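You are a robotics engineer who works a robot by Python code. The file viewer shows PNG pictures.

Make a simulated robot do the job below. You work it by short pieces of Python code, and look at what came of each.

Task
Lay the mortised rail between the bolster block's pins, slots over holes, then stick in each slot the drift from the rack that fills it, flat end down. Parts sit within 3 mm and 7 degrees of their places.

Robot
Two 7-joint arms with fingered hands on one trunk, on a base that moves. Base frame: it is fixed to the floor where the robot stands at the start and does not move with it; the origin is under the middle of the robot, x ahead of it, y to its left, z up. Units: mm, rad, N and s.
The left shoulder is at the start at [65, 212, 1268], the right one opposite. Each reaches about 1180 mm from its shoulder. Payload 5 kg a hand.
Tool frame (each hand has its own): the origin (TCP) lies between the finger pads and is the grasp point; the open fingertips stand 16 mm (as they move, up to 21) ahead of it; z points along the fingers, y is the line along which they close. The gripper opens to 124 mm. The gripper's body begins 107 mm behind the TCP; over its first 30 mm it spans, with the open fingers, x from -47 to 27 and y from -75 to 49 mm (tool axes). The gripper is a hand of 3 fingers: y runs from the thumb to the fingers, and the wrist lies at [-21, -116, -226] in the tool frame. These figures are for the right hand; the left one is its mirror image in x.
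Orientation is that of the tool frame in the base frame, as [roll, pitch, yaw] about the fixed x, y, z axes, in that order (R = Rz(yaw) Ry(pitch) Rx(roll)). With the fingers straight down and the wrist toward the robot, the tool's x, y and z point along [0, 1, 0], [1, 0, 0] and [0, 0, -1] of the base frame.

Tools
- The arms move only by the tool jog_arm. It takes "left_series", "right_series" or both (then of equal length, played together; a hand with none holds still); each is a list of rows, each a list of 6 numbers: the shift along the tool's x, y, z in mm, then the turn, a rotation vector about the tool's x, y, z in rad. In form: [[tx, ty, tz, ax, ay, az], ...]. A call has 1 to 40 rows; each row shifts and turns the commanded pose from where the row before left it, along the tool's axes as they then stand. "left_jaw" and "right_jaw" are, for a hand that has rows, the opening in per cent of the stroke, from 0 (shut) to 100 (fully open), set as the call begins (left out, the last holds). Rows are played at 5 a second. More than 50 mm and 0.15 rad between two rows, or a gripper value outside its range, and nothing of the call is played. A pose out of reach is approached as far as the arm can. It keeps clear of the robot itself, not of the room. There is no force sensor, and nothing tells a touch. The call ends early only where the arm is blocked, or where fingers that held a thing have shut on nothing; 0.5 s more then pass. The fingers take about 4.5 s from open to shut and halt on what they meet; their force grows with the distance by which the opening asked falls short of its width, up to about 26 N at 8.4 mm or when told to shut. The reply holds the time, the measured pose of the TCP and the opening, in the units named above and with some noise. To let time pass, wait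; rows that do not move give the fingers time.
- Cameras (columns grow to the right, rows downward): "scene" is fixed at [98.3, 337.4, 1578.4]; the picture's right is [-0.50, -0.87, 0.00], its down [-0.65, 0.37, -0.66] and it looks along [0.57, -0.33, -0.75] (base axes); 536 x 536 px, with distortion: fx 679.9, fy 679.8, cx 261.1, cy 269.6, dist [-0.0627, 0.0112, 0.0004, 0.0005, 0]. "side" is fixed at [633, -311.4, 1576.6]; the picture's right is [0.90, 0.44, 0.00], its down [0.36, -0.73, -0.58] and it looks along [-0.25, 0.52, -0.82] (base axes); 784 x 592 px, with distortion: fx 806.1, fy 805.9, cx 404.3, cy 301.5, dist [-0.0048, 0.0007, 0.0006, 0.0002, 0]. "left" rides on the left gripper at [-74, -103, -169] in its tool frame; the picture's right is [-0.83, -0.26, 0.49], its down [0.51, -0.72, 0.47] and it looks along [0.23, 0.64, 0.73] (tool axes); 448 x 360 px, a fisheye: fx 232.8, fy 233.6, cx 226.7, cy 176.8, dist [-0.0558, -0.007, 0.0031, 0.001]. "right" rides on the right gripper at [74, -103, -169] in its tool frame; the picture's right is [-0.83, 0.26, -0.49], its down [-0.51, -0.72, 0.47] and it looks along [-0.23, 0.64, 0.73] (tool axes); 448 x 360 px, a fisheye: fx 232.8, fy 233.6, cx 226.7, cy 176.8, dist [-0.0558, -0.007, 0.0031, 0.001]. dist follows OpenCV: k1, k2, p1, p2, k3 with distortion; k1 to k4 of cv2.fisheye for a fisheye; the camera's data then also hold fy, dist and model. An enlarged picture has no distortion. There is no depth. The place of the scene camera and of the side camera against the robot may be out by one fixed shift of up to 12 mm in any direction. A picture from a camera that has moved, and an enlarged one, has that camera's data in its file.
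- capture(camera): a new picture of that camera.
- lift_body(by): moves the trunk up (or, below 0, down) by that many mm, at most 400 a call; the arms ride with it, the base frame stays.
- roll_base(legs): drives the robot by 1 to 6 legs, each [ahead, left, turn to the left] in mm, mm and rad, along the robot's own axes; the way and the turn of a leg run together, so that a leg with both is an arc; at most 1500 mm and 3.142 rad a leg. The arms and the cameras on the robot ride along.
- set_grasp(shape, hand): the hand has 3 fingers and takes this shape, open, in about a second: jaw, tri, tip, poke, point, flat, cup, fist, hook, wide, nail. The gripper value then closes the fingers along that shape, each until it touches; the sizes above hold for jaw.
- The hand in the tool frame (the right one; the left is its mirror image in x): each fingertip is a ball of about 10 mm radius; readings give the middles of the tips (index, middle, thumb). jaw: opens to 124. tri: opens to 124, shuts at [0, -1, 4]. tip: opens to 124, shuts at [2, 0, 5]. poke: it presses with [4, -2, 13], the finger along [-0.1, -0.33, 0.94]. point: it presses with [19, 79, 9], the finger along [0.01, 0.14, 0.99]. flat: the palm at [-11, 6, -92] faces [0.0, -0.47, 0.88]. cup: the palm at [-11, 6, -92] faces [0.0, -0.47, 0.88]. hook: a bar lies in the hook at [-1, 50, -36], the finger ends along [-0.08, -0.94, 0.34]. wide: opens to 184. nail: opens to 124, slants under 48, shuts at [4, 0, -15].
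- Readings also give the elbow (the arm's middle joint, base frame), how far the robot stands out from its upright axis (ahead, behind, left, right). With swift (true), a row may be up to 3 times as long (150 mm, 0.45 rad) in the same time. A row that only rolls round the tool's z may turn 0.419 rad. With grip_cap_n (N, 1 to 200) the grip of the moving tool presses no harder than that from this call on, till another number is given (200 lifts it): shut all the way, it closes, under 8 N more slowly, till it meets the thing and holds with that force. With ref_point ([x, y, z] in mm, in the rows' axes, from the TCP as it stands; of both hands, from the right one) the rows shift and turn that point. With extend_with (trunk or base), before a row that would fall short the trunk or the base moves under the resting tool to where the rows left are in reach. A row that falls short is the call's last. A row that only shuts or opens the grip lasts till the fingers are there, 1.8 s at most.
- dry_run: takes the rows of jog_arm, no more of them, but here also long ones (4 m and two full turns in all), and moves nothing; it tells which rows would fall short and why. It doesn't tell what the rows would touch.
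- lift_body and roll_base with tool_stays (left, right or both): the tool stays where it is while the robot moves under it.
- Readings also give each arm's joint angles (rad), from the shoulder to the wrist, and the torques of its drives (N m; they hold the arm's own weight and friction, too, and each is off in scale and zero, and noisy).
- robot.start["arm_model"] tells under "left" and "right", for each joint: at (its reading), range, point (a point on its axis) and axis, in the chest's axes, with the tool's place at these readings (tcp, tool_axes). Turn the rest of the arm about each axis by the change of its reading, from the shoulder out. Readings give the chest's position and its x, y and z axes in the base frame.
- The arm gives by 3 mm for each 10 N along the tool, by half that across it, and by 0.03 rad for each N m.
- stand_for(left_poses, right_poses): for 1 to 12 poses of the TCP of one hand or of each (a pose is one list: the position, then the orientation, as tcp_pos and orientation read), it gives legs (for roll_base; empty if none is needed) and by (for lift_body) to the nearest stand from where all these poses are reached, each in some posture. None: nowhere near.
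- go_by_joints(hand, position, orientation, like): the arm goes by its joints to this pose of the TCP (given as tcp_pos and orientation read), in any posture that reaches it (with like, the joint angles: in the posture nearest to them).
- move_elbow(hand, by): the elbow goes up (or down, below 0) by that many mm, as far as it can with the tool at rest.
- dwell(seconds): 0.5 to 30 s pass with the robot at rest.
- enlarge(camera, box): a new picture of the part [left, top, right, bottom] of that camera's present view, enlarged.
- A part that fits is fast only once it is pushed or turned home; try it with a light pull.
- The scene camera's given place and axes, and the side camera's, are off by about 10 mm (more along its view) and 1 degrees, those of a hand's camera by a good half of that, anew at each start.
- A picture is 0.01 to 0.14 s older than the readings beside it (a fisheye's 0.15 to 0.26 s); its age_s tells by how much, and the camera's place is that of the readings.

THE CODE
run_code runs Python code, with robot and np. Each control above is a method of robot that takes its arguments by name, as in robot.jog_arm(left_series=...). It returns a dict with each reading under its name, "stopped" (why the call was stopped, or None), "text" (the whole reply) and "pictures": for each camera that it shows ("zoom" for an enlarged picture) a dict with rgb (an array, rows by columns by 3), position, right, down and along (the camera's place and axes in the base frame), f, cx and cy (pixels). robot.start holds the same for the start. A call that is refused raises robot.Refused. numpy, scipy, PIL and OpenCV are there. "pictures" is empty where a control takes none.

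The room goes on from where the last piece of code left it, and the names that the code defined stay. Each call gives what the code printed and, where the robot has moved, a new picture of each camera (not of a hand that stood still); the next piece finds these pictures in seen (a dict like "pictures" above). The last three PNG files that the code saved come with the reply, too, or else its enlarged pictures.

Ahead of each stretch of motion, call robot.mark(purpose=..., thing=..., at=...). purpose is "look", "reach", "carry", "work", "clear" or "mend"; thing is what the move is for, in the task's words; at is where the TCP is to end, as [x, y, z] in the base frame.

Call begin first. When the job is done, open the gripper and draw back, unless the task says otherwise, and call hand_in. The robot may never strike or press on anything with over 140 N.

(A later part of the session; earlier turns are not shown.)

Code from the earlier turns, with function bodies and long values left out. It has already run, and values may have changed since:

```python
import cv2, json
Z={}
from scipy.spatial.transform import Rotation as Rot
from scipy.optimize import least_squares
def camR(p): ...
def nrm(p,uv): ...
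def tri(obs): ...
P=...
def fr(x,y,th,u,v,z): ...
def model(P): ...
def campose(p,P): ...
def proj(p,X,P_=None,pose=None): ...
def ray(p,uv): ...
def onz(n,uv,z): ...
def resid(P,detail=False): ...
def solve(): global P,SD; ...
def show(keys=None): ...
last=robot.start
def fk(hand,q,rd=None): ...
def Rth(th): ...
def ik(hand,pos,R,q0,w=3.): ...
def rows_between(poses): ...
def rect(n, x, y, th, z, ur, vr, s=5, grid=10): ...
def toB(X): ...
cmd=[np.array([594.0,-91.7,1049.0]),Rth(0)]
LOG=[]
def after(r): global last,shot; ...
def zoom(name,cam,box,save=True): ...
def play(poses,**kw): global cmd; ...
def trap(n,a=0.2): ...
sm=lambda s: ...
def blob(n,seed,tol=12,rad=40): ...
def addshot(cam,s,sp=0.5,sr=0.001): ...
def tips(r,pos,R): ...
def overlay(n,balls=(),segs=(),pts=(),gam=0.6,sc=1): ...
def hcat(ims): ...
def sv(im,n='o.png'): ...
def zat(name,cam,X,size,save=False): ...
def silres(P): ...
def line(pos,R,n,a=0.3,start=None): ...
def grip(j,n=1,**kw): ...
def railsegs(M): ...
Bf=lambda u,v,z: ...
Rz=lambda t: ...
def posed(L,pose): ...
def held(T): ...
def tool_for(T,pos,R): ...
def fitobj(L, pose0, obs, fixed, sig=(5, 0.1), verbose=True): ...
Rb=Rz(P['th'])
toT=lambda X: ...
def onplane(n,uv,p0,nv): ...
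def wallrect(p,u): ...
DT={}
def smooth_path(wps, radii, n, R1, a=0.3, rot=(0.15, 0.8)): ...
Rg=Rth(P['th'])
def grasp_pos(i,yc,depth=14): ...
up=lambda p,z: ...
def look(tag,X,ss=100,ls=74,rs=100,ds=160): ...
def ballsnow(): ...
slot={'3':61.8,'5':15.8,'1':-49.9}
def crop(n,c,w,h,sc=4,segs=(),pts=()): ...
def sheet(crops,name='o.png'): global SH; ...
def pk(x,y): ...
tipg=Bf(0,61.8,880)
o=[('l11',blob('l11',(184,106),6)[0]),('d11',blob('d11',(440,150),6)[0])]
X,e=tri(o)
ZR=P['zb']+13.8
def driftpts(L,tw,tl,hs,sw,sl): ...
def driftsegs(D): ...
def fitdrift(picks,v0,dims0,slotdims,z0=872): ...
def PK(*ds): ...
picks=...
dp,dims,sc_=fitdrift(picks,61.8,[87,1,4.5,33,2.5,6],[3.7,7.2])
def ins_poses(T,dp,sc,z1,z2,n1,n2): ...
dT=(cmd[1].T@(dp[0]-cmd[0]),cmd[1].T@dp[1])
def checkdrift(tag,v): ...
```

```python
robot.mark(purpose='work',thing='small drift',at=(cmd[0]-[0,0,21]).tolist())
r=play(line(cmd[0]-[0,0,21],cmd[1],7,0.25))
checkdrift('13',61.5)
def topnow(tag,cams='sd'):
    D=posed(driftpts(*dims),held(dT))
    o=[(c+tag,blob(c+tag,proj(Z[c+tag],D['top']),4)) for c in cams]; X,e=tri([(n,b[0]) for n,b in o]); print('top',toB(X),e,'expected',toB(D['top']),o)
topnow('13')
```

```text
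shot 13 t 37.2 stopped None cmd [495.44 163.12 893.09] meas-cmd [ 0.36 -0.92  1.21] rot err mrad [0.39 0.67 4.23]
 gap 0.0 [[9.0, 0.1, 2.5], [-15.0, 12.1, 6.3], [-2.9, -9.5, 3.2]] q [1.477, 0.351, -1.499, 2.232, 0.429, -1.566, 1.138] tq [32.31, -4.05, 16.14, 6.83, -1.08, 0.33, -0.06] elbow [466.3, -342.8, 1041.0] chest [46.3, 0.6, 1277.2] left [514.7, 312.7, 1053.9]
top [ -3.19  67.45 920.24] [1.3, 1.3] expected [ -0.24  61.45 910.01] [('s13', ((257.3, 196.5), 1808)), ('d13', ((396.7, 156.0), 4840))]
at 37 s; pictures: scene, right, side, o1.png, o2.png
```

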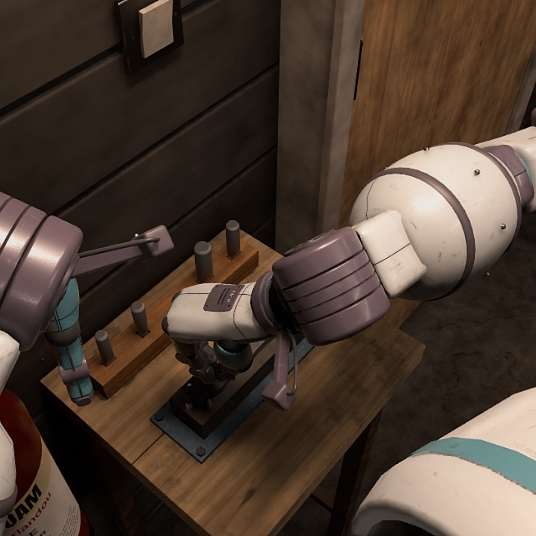

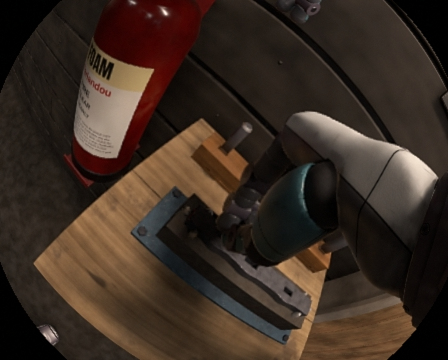

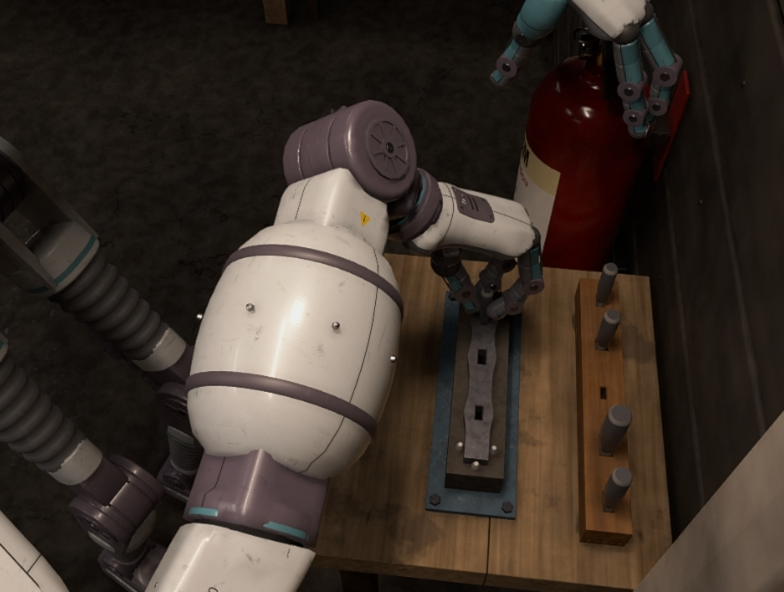

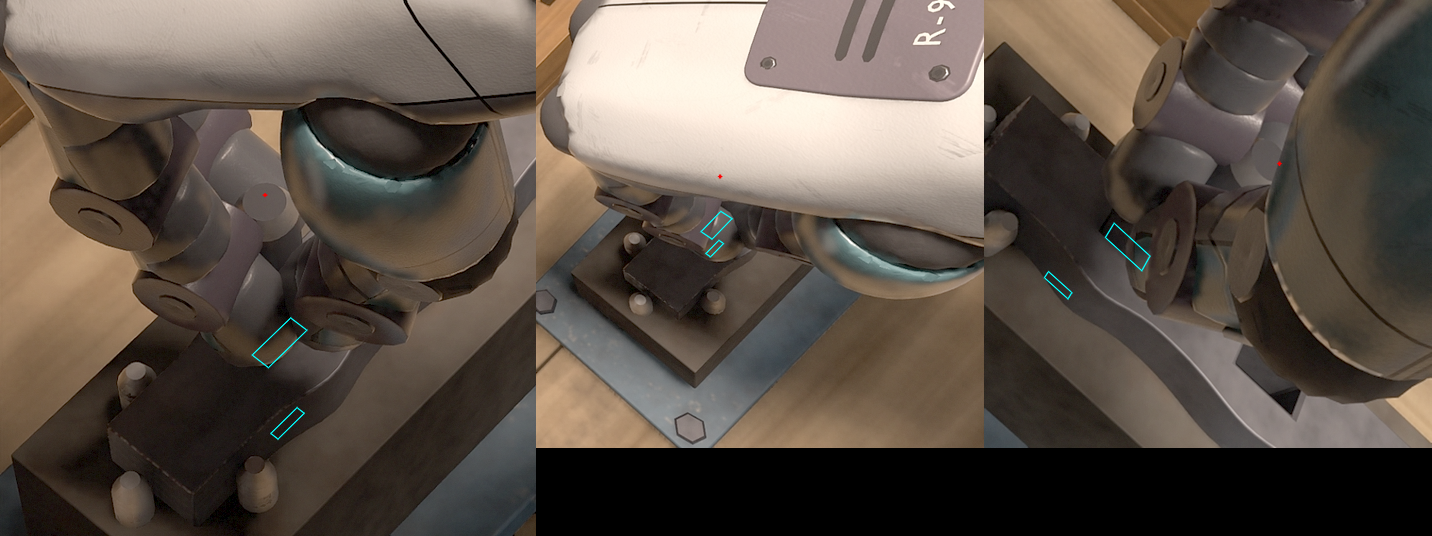

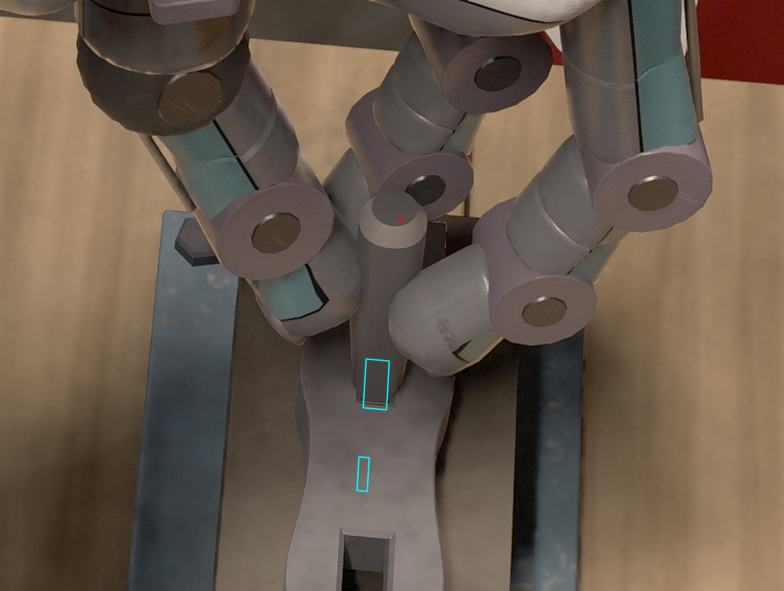

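```python
X,e=tri([('s13',(265,202)),('d13',(395,209))]); print(toB(X),e)
sheet([crop('d13',(378,385),130,130,5),crop('s13',(280,340),130,130,5)])
```

```text
[ -1.55  63.01 910.75] [0.3, 0.3]
at 37 s; pictures: o.png
```

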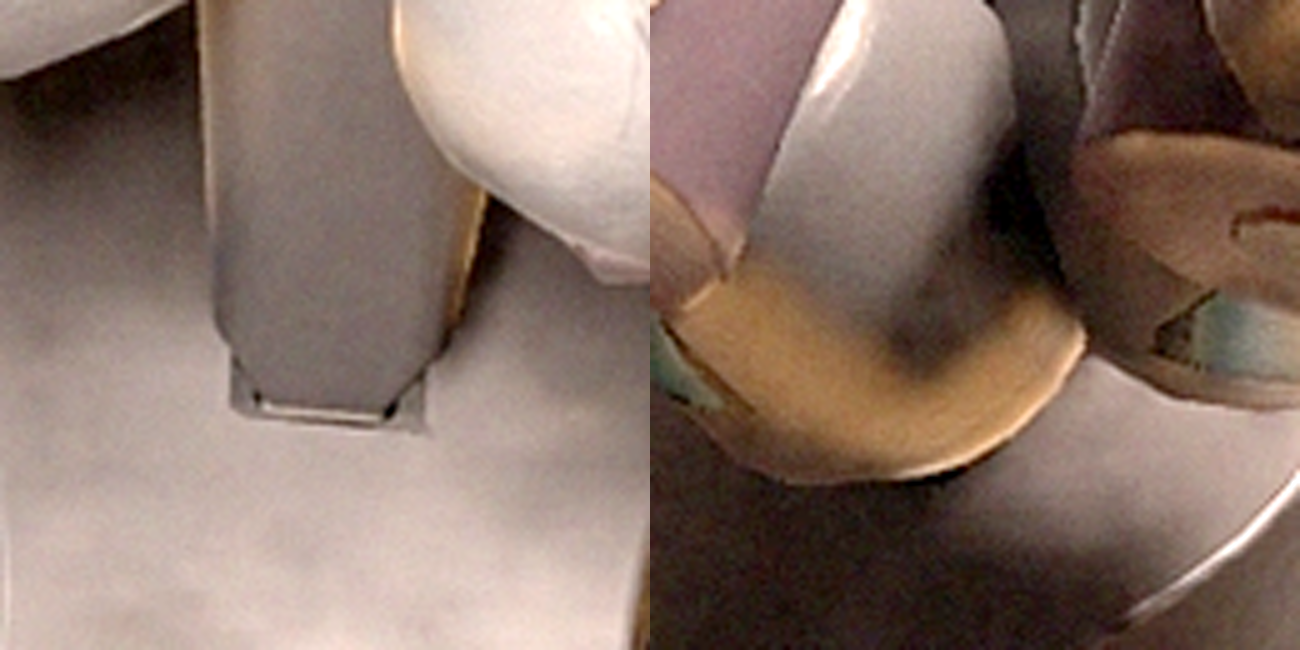

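```python
def grasp_pos(i,yc,depth=14,xc=-3): return DT[i]-Rg@[xc,yc,0]-[0,0,depth]
g=grasp_pos('5',1.7)
q,e=ik('right',g,Rg,np.array(last['right_joint angles'])); pts=toB(fk('right',q)[2])
dmin=min(np.linalg.norm((pts[3]+(pts[5]-pts[3])*s)[:2]-[58,-300]) for s in np.linspace(0,1,30)); print(pts[3],pts[5],dmin)
poses=smooth_path([cmd[0],up(cmd[0],950),up(g,938),g],[(26,55),(22,20)],23,Rg,rot=(0.15,0.7))
print(np.array([toB(p) for p,_ in poses]))
d=robot.dry_run(right_series=rows_between([tuple(cmd)]+poses)); print(d['text'])
assert dmin>105 and 'every row is in reach' in d['text']
robot.mark(purpose='clear',thing='small drift',at=cmd[0].tolist())
r=grip(27)
if r['right_finger_gap']>30:
    robot.mark(purpose='reach',thing='large drift',at=g.tolist())
    r=play(poses)
look('15',cmd[0])
sv(hcat([overlay(n+'15',ballsnow(),pts=[DT['5']]) for n in'slr']),'o1.png'); sv(overlay('d15',ballsnow(),pts=[DT['5']]),'o2.png')
```

```text
[-264.06 -482.54 1077.15] [  12.72 -138.1  1109.49] 136.8590234466972
[[  -6.2    66.62  894.52]
 [  -6.2    66.62  898.8 ]
 [  -6.2    66.62  905.93]
 [  -6.2    66.62  915.92]
 [  -5.89   66.19  928.72]
 [  -0.4    58.72  940.81]
 [  10.02   44.54  946.29]
 [  21.64   28.71  947.36]
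 [  33.27   12.86  946.48]
 [  44.91   -2.99  945.45]
 [  56.54  -18.83  944.41]
 [  68.18  -34.67  943.37]
 [  79.81  -50.52  942.34]
 [  91.45  -66.36  941.3 ]
 [ 103.08  -82.21  940.26]
 [ 114.71  -98.05  939.23]
 [ 124.96 -112.01  933.71]
 [ 128.46 -116.78  919.64]
 [ 128.49 -116.82  906.81]
 [ 128.49 -116.82  896.82]
 [ 128.49 -116.82  889.69]
 [ 128.49 -116.82  885.41]
 [ 128.49 -116.82  883.98]]
every row is in reach
right fingertips at the last pose, as now bent (base frame): [[681.0, 45.0, 881.0], [701.0, 27.0, 877.0], [676.0, 30.0, 881.0]]
shot 14 t 38.9 stopped None cmd [495.44 163.12 893.09] meas-cmd [ 0.16 -0.12 -0.89] rot err mrad [0.96 3.43 4.09]
 gap 34.5 [[9.2, 27.4, 5.0], [-16.3, 27.1, 5.3], [0.5, -27.2, 2.9]] q [1.475, 0.351, -1.501, 2.231, 0.429, -1.564, 1.138] tq [35.05, -3.47, 18.32, 7.15, -1.96, 0.28, -0.02] elbow [463.7, -341.9, 1040.1] chest [46.4, 0.8, 1277.2] left [514.7, 312.8, 1053.9]
shot 15 t 43.9 stopped None cmd [684.42  36.34 883.98] meas-cmd [-0.92  0.36  1.12] rot err mrad [ 0.2  -0.56 -2.3 ]
 gap 34.8 [[8.6, 25.6, 4.7], [-15.7, 26.1, 4.8], [0.5, -27.2, 2.9]] q [1.48, 0.564, -1.311, 1.955, 0.621, -1.33, 0.993] tq [40.11, 0.17, 20.76, 5.78, -1.62, 0.41, -0.06] elbow [435.7, -435.8, 1066.9] chest [47.3, 0.0, 1276.4] left [514.7, 312.8, 1053.8]
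at 44 s; pictures: scene, right, side, o1.png, o2.png
```

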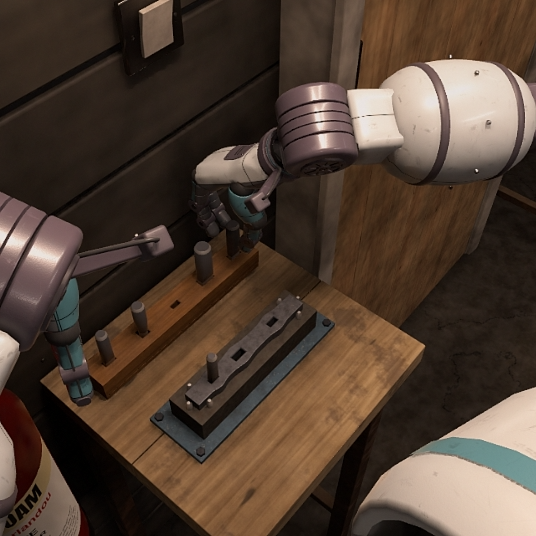

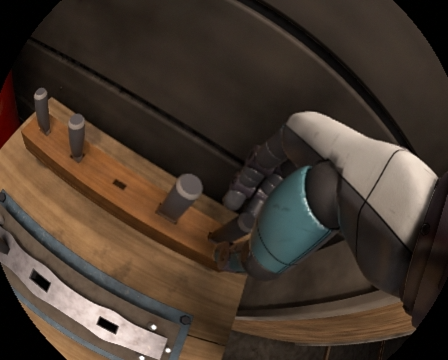

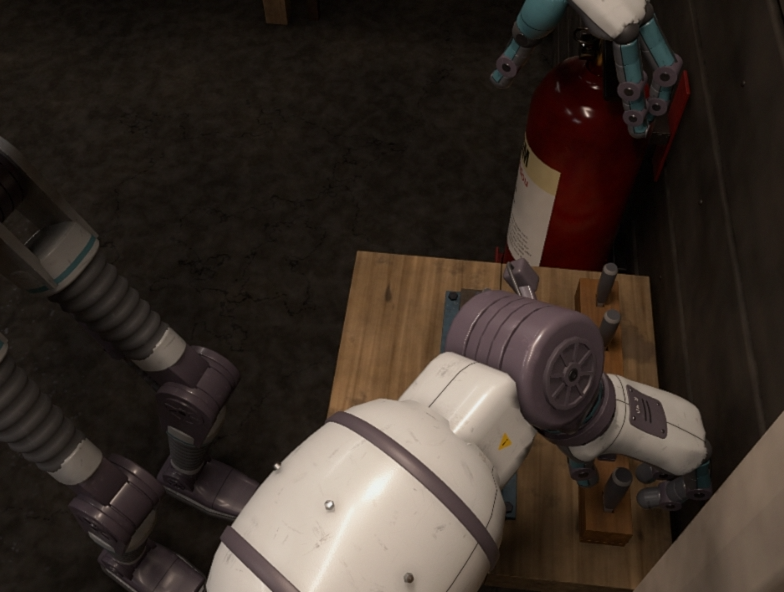

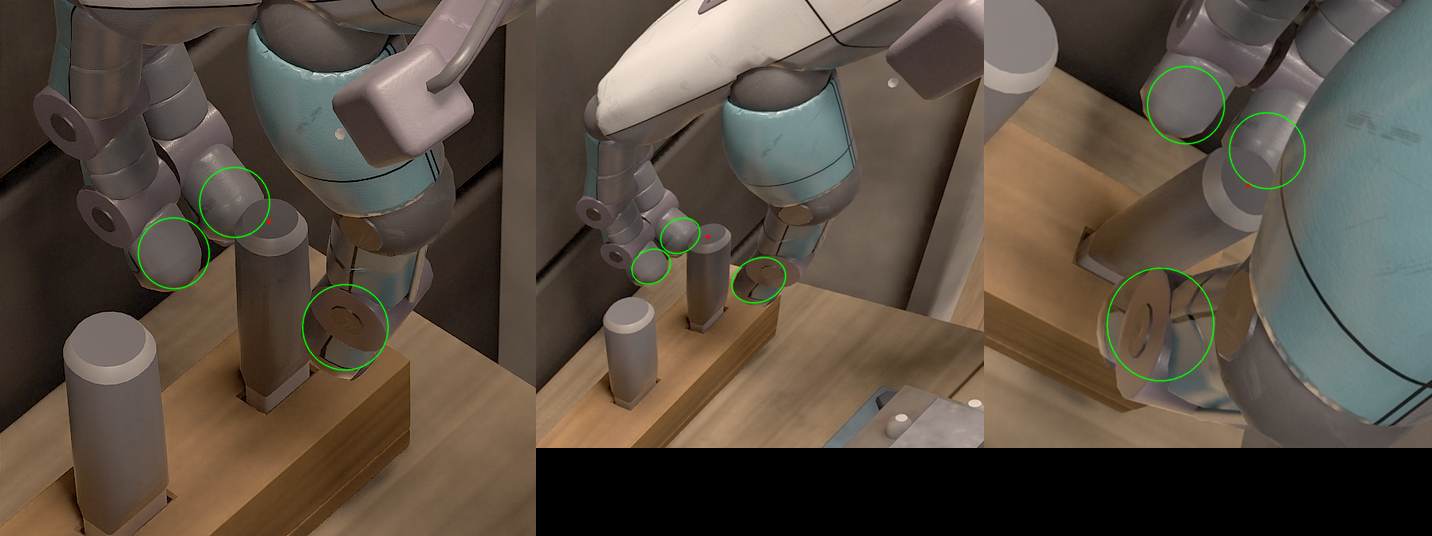

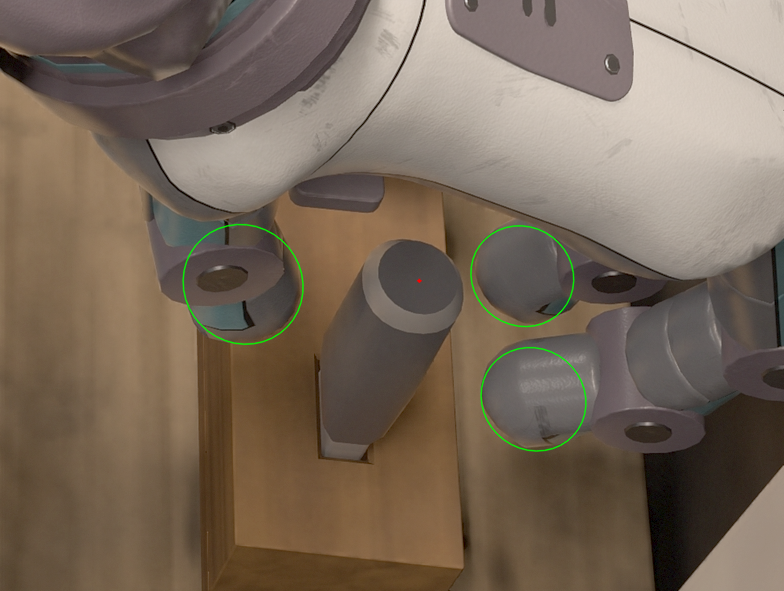

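```python
r=grip(0,grip_cap_n=12)
look('16',cmd[0])
sv(hcat([overlay(n+'16',pts=[DT['5']]) for n in'srd']),'o1.png')
```

```text
shot 16 t 46.1 stopped None cmd [684.42  36.34 883.98] meas-cmd [-0.82  0.46  1.12] rot err mrad [ 1.14 -0.22 -0.3 ]
 gap 8.7 [[7.3, 10.0, 4.4], [-15.3, 12.8, 5.4], [0.9, -16.9, 3.4]] q [1.48, 0.564, -1.311, 1.955, 0.621, -1.33, 0.993] tq [40.35, 0.35, 19.78, 5.88, -1.46, 0.43, -0.1] elbow [435.7, -435.8, 1066.9] chest [47.4, 0.1, 1276.4] left [514.8, 312.9, 1053.7]
at 46 s; pictures: scene, right, side, o1.png
```

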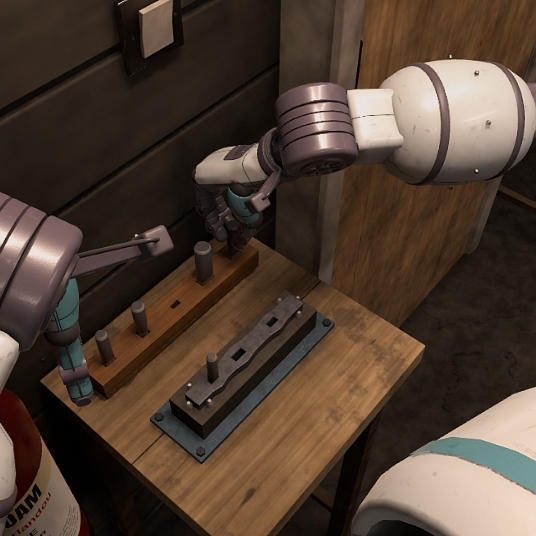

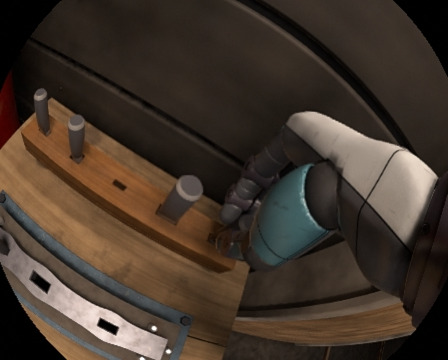

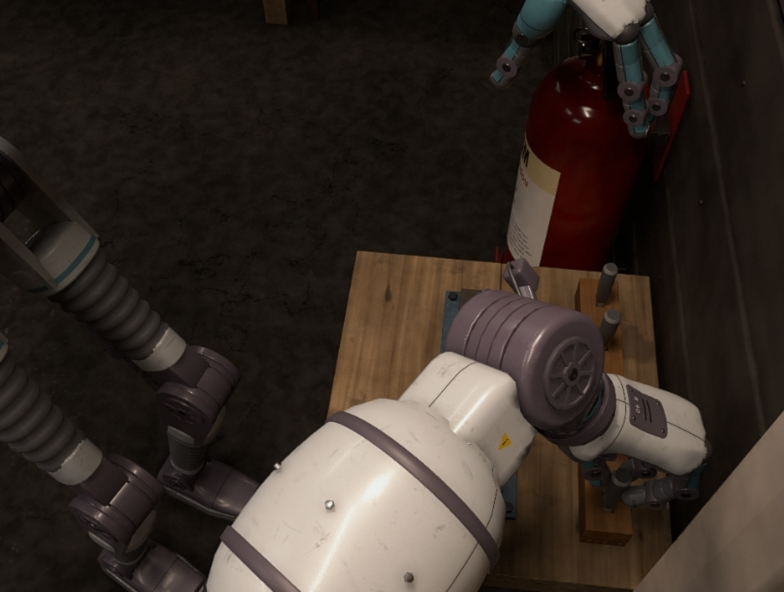

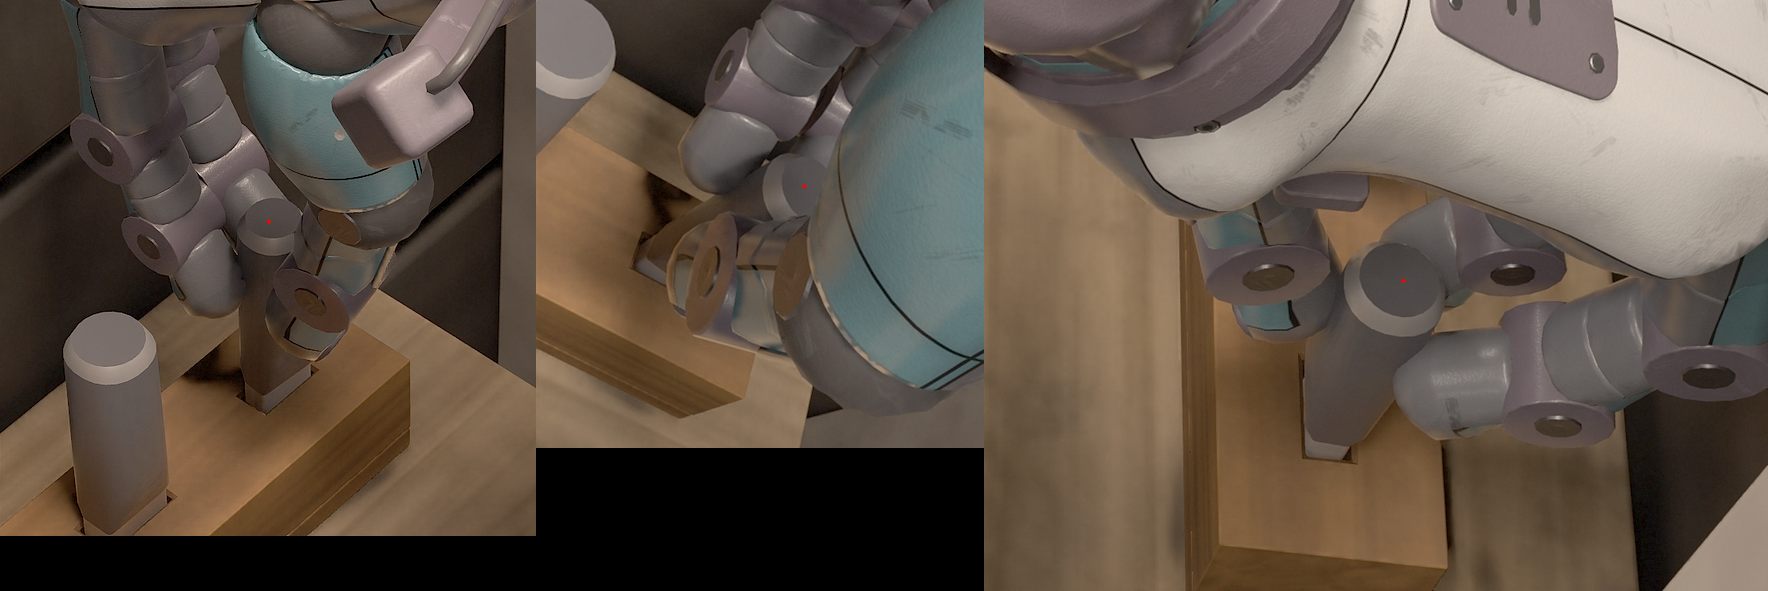

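```python
g=Bf(-1.2,slot['5']+3.0,949)
robot.mark(purpose='carry',thing='large drift',at=up(g,901).tolist())
poses=smooth_path([cmd[0],up(cmd[0],964),up(g,962),g],[(38,60),(30,12)],23,Rg,a=0.35)
r=play(poses)
look('17',cmd[0]-[0,0,45],ss=89,rs=80,ds=130)
sv(hcat([overlay(n+'17') for n in'sld']),'o1.png')
tipg=Bf(0,15.6,880)
sheet([crop('s17',proj(Z['s17'],tipg)+[5,10],130,210),crop('r17',proj(Z['r17'],tipg),190,190,3),crop('d17',proj(Z['d17'],tipg)+[0,30],110,250)])
```

```text
shot 17 t 50.9 stopped None cmd [516.38 119.85 949.  ] meas-cmd [0.72 0.45 0.2 ] rot err mrad [-0.74 -0.9  -2.3 ]
 gap 8.6 [[9.4, 8.6, 4.5], [-15.7, 12.3, 4.8], [0.8, -15.5, 3.1]] q [1.52, 0.398, -1.372, 2.274, 0.579, -1.714, 1.297] tq [35.79, -2.99, 19.58, 6.33, -2.12, 0.2, 0.02] elbow [472.0, -365.8, 1063.8] chest [47.6, 0.2, 1275.9] left [514.9, 312.9, 1053.7]
at 51 s; pictures: scene, right, side, o1.png, o.png
```

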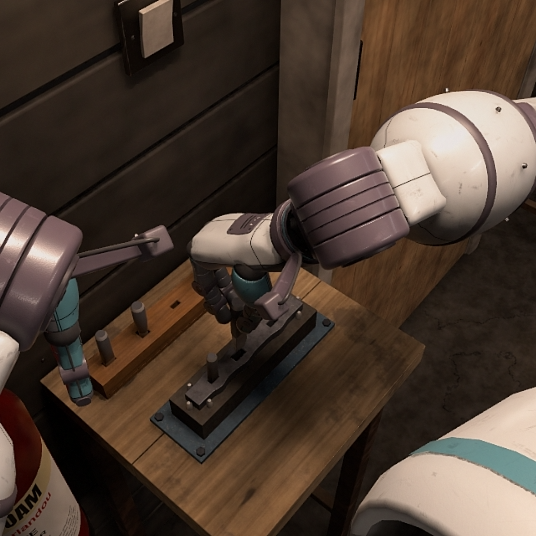

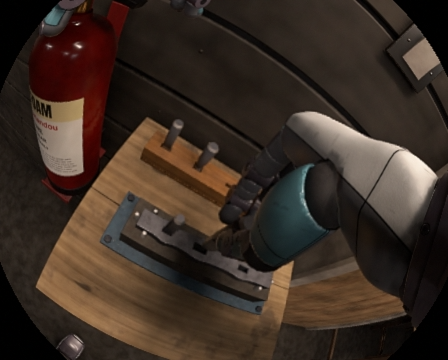

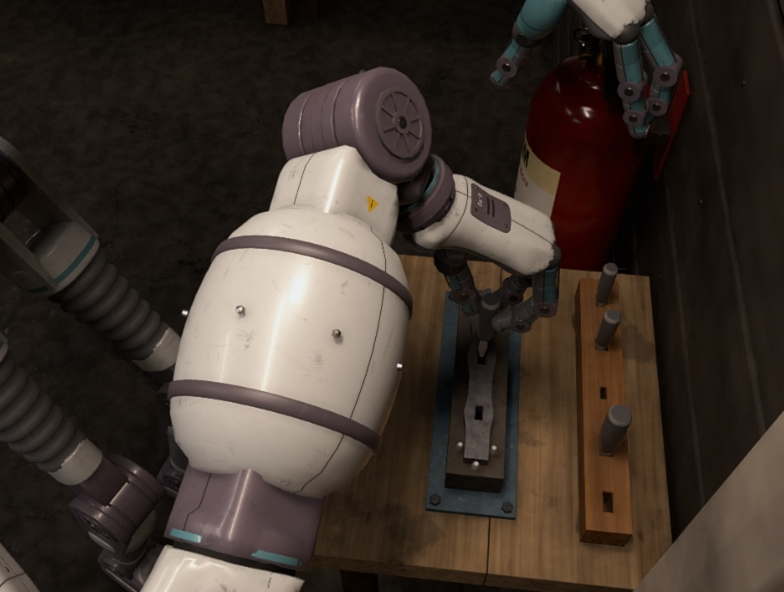

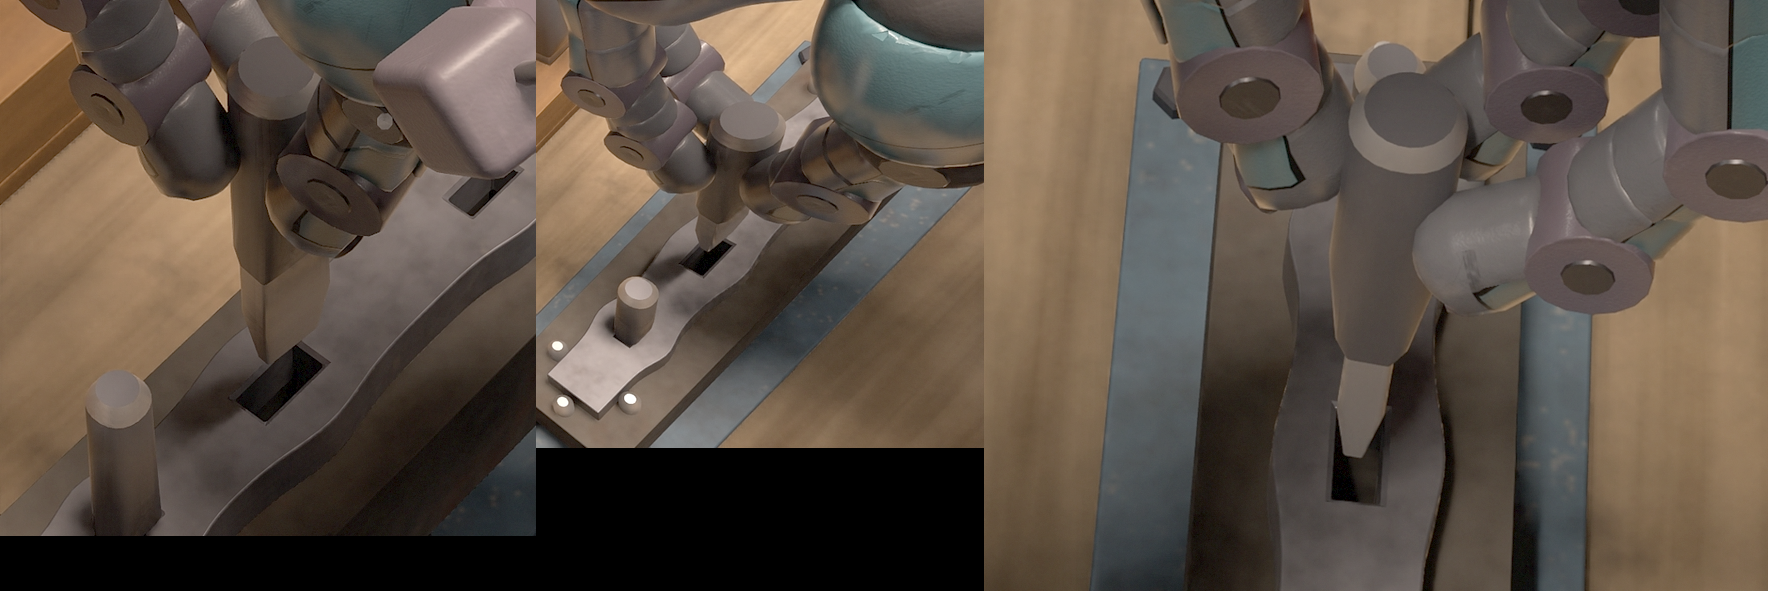

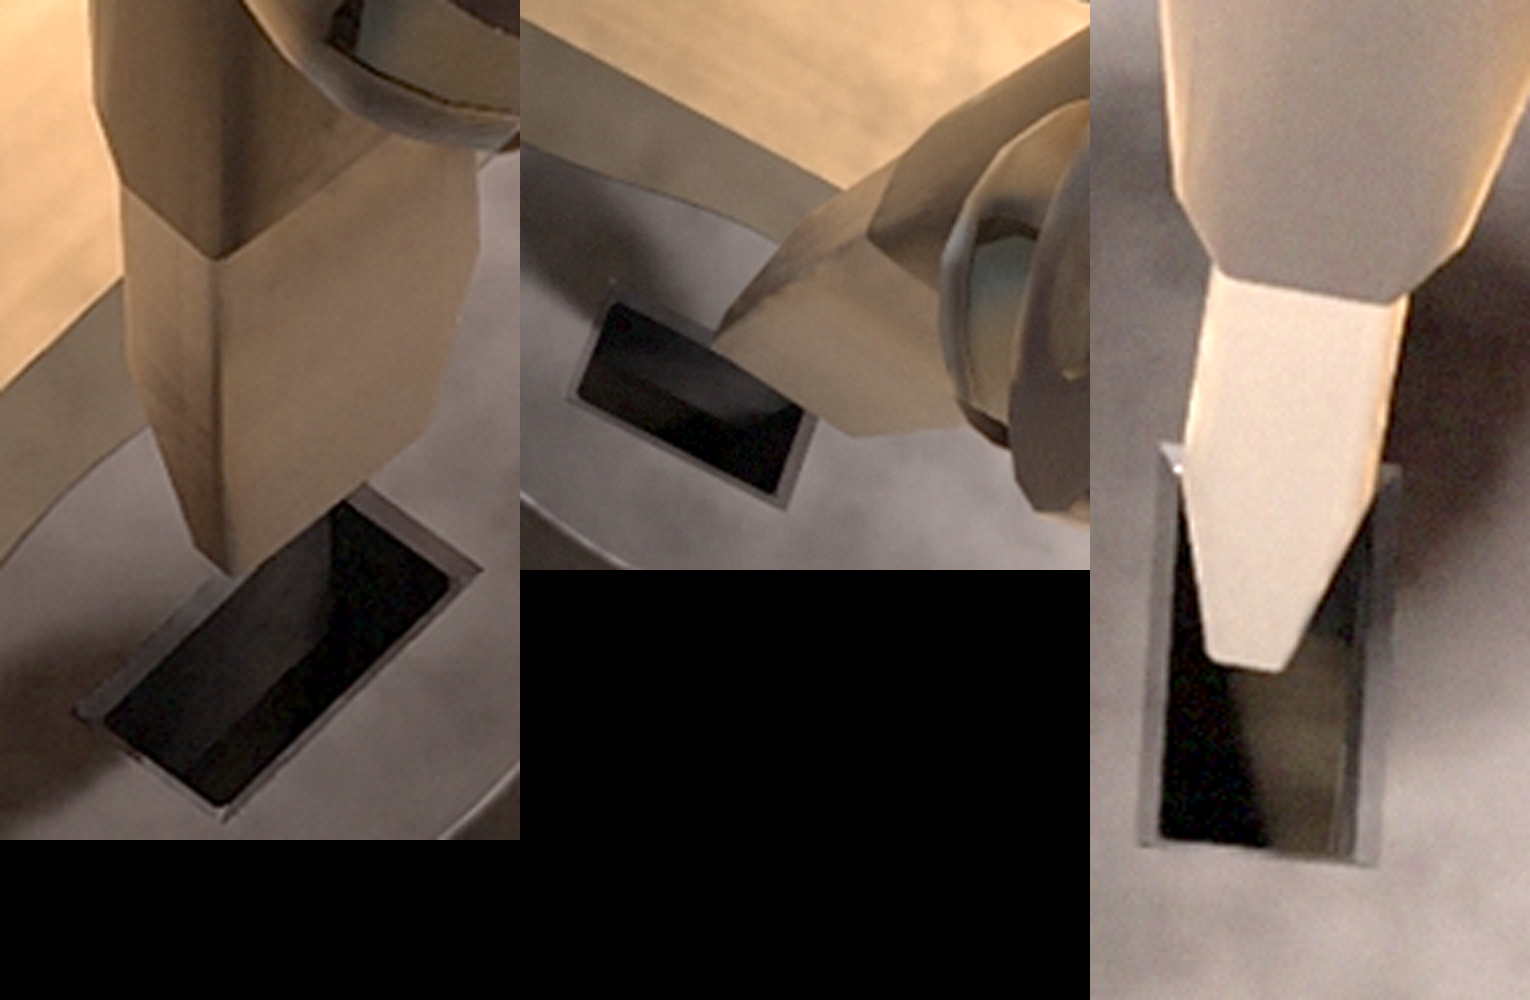

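```python
picks=PK(dict(TLn=(231,578),TLf=(192,543),TRn=(424,433),SLn=(218,263),SLf=(119,182),Lf=(73,713),Ln=(222,824),Rn=(484,569),Rf=(340,462)),
dict(TLn=(711,346),TRn=(856,438),SLn=(867,236),Lf=(612,281),Ln=(563,398),Rn=(784,511)),
dict(TRn=(1205,660),TRf=(1286,672),SRn=(1212,273),SRf=(1402,307),Ln=(1158,441),Lf=(1402,464),Rf=(1378,867),Rn=(1137,845)))
picks=[p for p in picks if not(p[0]=='Rf' and p[1][0]=='s17')]+[('top',('s17',(268,65))),('top',('l17',(213,120))),('top',('d17',(427,109)))]
dp,dims,sc_=fitdrift(picks,15.7,[91,1.6,6,32,3.7,8.7],[5.1,10.2])
```

```text
tip [ -1.15  13.6  872.55] rot deg (u,v,z) [-0.14  0.4  -6.22] dims [91.85  1.6   6.71 31.96  3.74  8.44] slot [-0.36 15.74  5.2  10.2 ] rms 1.29
sd [0.11 0.09 0.21 0.13 0.11 0.63] [('SLf', 's17', [-1.0, -2.1]), ('Rn', 's17', [-0.3, 1.6]), ('top', 's17', [5.1, -0.7]), ('top', 'l17', [-4.2, 2.7])]
at 51 s; pictures: none, as the robot has not moved
```

```python
dT=(cmd[1].T@(dp[0]-cmd[0]),cmd[1].T@dp[1])
def full_ins(n1):
    ps=ins_poses(dT,dp,sc_,862.5,830.5,n1,8)
    return ps+[tool_for(dT,Bf(*sc_,z),Rb) for z in(827.3,825.2,824.)]
poses=full_ins(4)
robot.mark(purpose='carry',thing='large drift',at=poses[-1][0].tolist())
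r=play(poses)
checkdrift('18',15.7)
sheet([crop('d18',proj(Z['d18'],Bf(0,12,ZR)),130,130,4),crop('s18',proj(Z['s18'],Bf(0,15,ZR)),130,130,4)])
```

```text
shot 18 t 54.2 stopped None cmd [515.46 121.52 900.46] meas-cmd [-0.66  0.58  0.14] rot err mrad [-0.74  1.25 -2.83]
 gap 8.6 [[8.2, 10.2, 4.5], [-15.7, 12.3, 4.8], [-0.5, -16.2, 3.0]] q [1.471, 0.44, -1.431, 2.244, 0.517, -1.564, 1.204] tq [35.32, -1.99, 17.73, 6.66, -1.59, 0.2, -0.17] elbow [455.4, -385.2, 1046.5] chest [47.2, 0.0, 1276.1] left [514.7, 312.8, 1053.9]
at 54 s; pictures: scene, right, side, o1.png, o2.png, o.png
```

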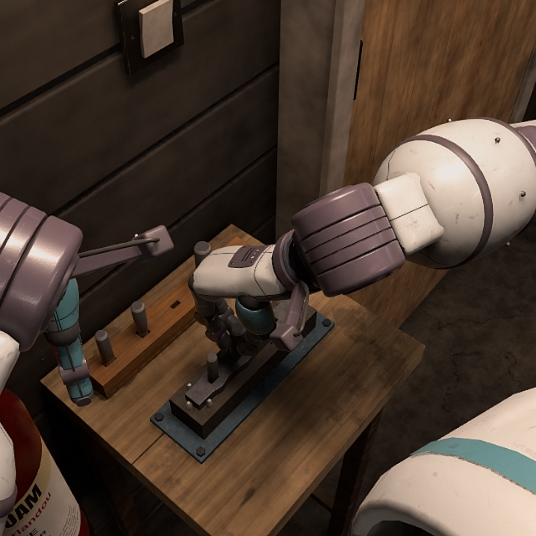

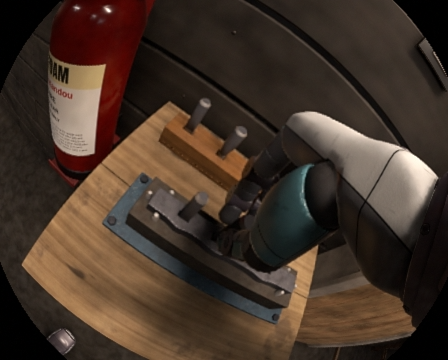

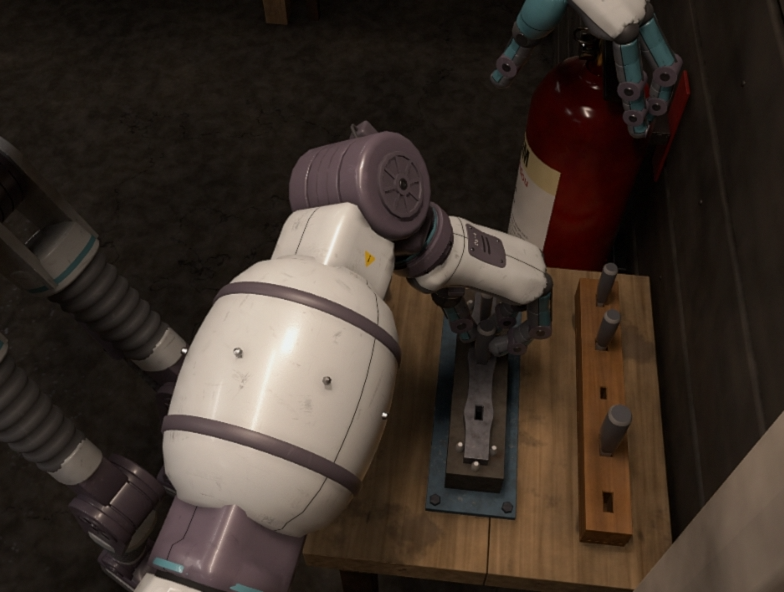

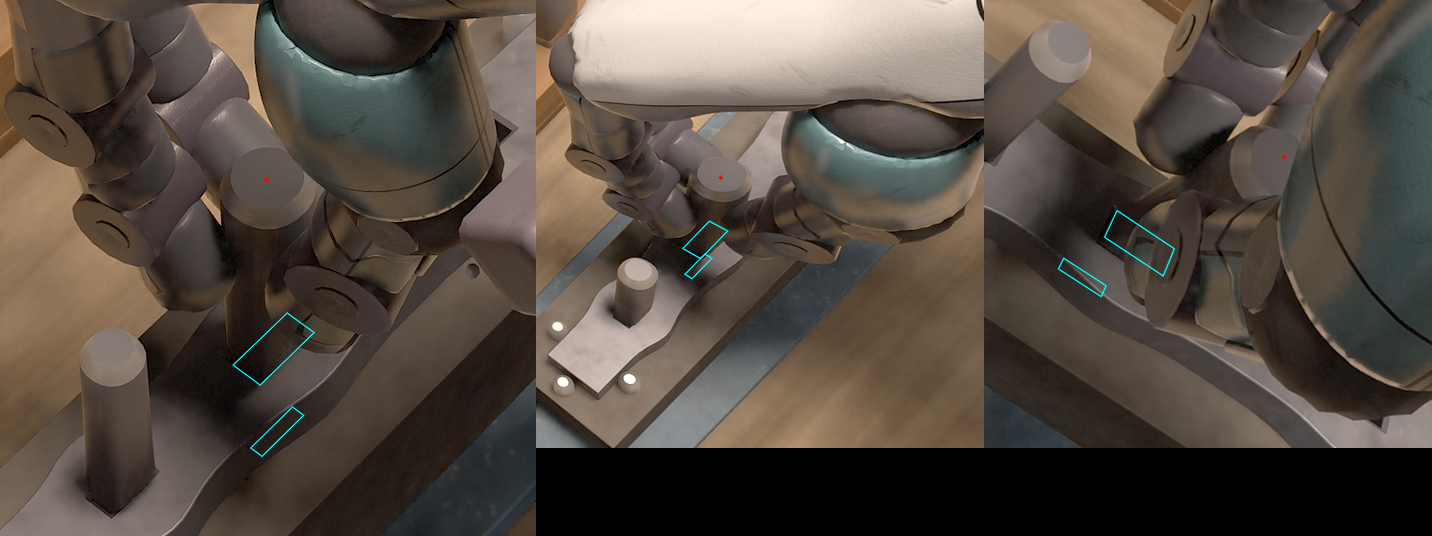

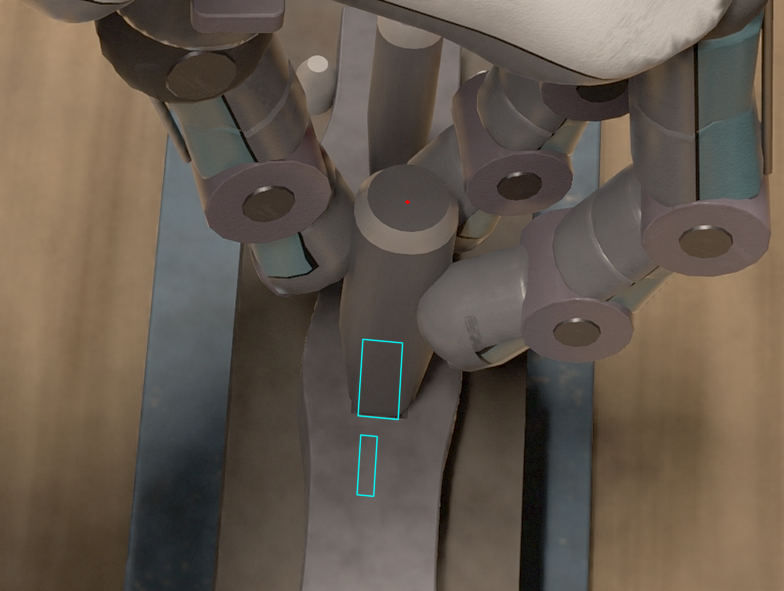

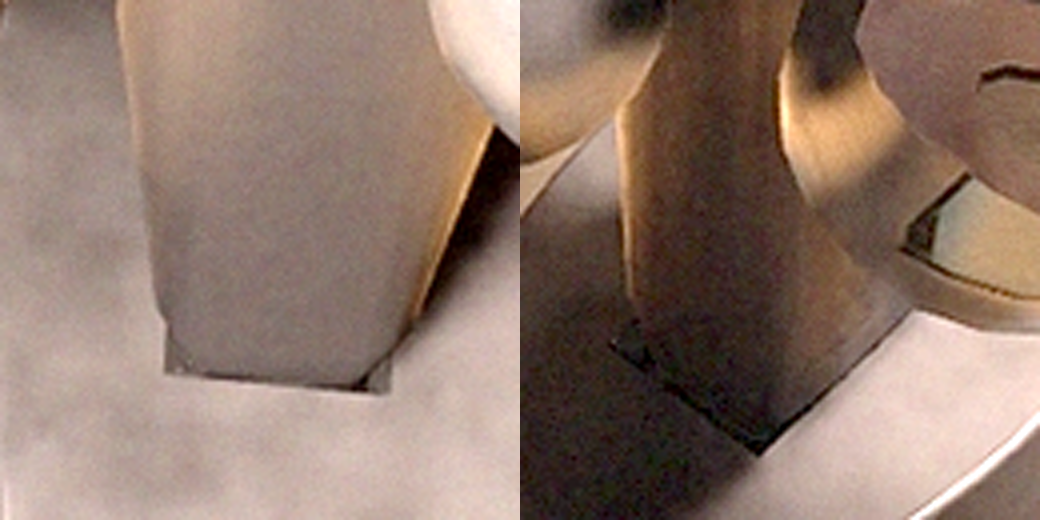

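```python
zoom('l_ext','left',[95,215,215,335],False); zoom('d_ext','side',[520,0,700,135],False); zoom('r_ext','right',[60,0,260,110],False)
sv(hcat([overlay(n) for n in['l_ext','d_ext']]))
X,e=tri([('d_lh',(395,150)),('left0',(150,274))]); print(X,toB(X),e)
Rl=Rth(0); pl=np.array([514.8,312.8,1053.8]); dl=Rb@[-5,100,30]
g=grasp_pos('1',1.8,xc=-2.7)
poses=smooth_path([cmd[0],up(cmd[0],955),up(g,936),g],[(26,50),(22,20)],20,Rg,rot=(0.15,0.7))
print(np.array([toB(p) for p,_ in poses]))
lrows=rows_between([(pl,Rl)]+[(pl+dl*s,Rl) for s in list(trap(10,.35))+[1]*10])
print(robot.dry_run(right_series=rows_between([tuple(cmd)]+poses),left_series=lrows)['text'])
print(robot.dry_run(right_series=rows_between([tuple(cmd)]+poses))['text'])
```

```text
[ 496.42  408.81 1049.62] [  78.17  297.37 1049.62] [0.8, 0.8]
[[ -1.49  20.69 901.97]
 [ -1.49  20.69 906.5 ]
 [ -1.49  20.69 914.05]
 [ -1.49  20.69 924.61]
 [  0.02  21.87 937.91]
 [ 10.02  29.7  947.85]
 [ 24.1   40.72 950.28]
 [ 38.33  51.86 949.17]
 [ 52.49  62.95 947.1 ]
 [ 66.66  74.05 945.03]
 [ 80.83  85.14 942.95]
 [ 95.    96.23 940.88]
 [109.17 107.32 938.8 ]
 [122.55 117.8  933.31]
 [128.22 122.24 918.9 ]
 [128.33 122.33 905.31]
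 [128.33 122.33 894.75]
 [128.33 122.33 887.2 ]
 [128.33 122.33 882.67]
 [128.33 122.33 881.16]]
every row is in reach
left fingertips at the last pose, as now bent (base frame): [[546.0, 396.0, 1080.0], [546.0, 421.0, 1079.0], [403.0, 405.0, 1082.0]]
right fingertips at the last pose, as now bent (base frame): [[610.0, 272.0, 876.0], [620.0, 250.0, 876.0], [588.0, 256.0, 878.0]]
every row is in reach
right fingertips at the last pose, as now bent (base frame): [[610.0, 272.0, 876.0], [620.0, 250.0, 876.0], [588.0, 256.0, 878.0]]
at 54 s; pictures: scene, side, o.png
```

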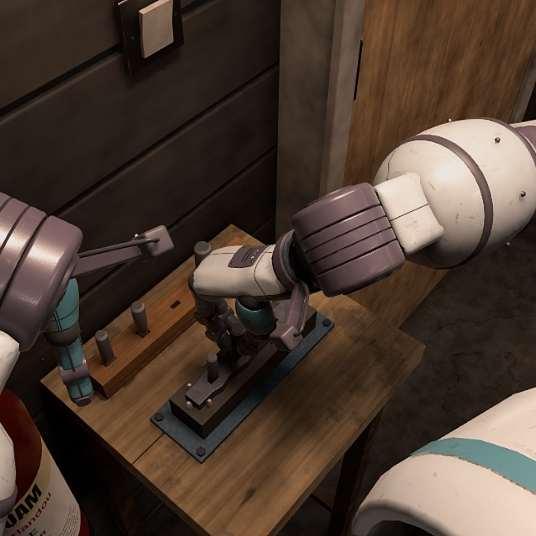

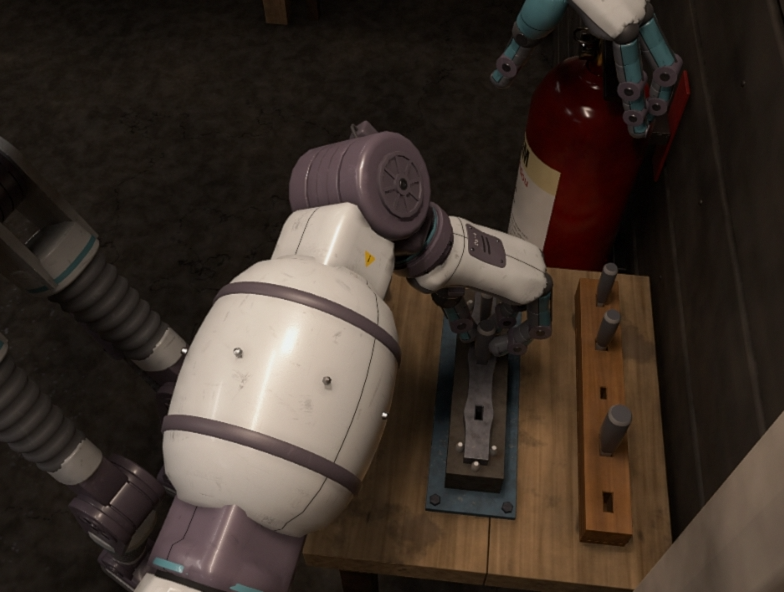

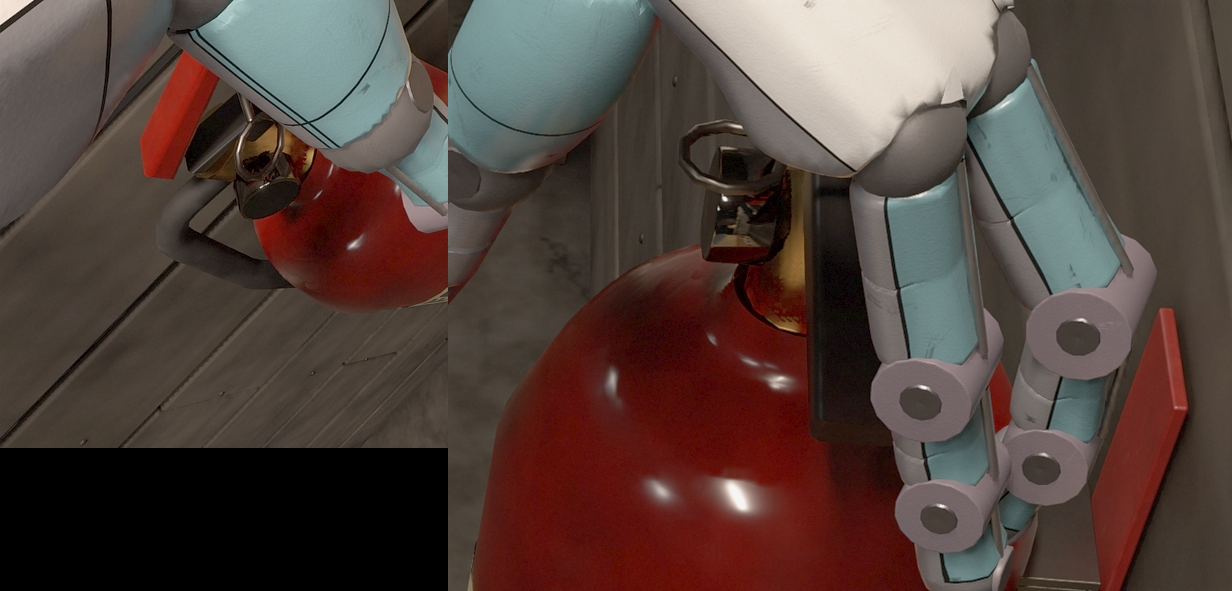

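```python
zoom('r_ext','right',[40,0,220,110],False)
zoom('l_ext2','left',[90,130,230,290],False)
sv(hcat([overlay(n) for n in['r_ext','l_ext2']]))
X,e=tri([('d_ext',(285,157)),('l_ext',(259,151))]); print('ring',toB(X),e)
for u in (105,115,125):
    print(u,'black lever end',toB(onplane('d_ext',(385,440),Bf(u,0,0),Rb[:,0])),'red lever rear',toB(onplane('l_ext',(150,160),Bf(u,0,0),Rb[:,0])),'red lever mid',toB(onplane('l_ext',(198,65),Bf(u,0,0),Rb[:,0])),'neck',toB(onplane('d_ext',(355,300),Bf(u,0,0),Rb[:,0])))
p=LOG[10][3]['pictures']; print(p.keys())
if 'right' in p: sv(cv2.resize((255*(p['right']['rgb'][:180,:300]/255)**.6).astype(np.uint8),None,fx=3,fy=3,interpolation=cv2.INTER_CUBIC),'o2.png')
```

```text
ring [  76.93  293.63 1056.74] [0.1, 0.1]
105 black lever end [ 105.    234.52 1023.48] red lever rear [ 105.    334.13 1071.71] red lever mid [ 105.    283.08 1089.16] neck [ 105.    313.11 1001.94]
115 black lever end [115.   281.95 984.05] red lever rear [ 115.    344.18 1062.77] red lever mid [ 115.    290.11 1081.25] neck [115.   366.15 960.97]
125 black lever end [125.   329.38 944.61] red lever rear [ 125.    354.23 1053.83] red lever mid [ 125.    297.13 1073.35] neck [125.   419.18 920.  ]
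dict_keys([])
at 54 s; pictures: o.png
```

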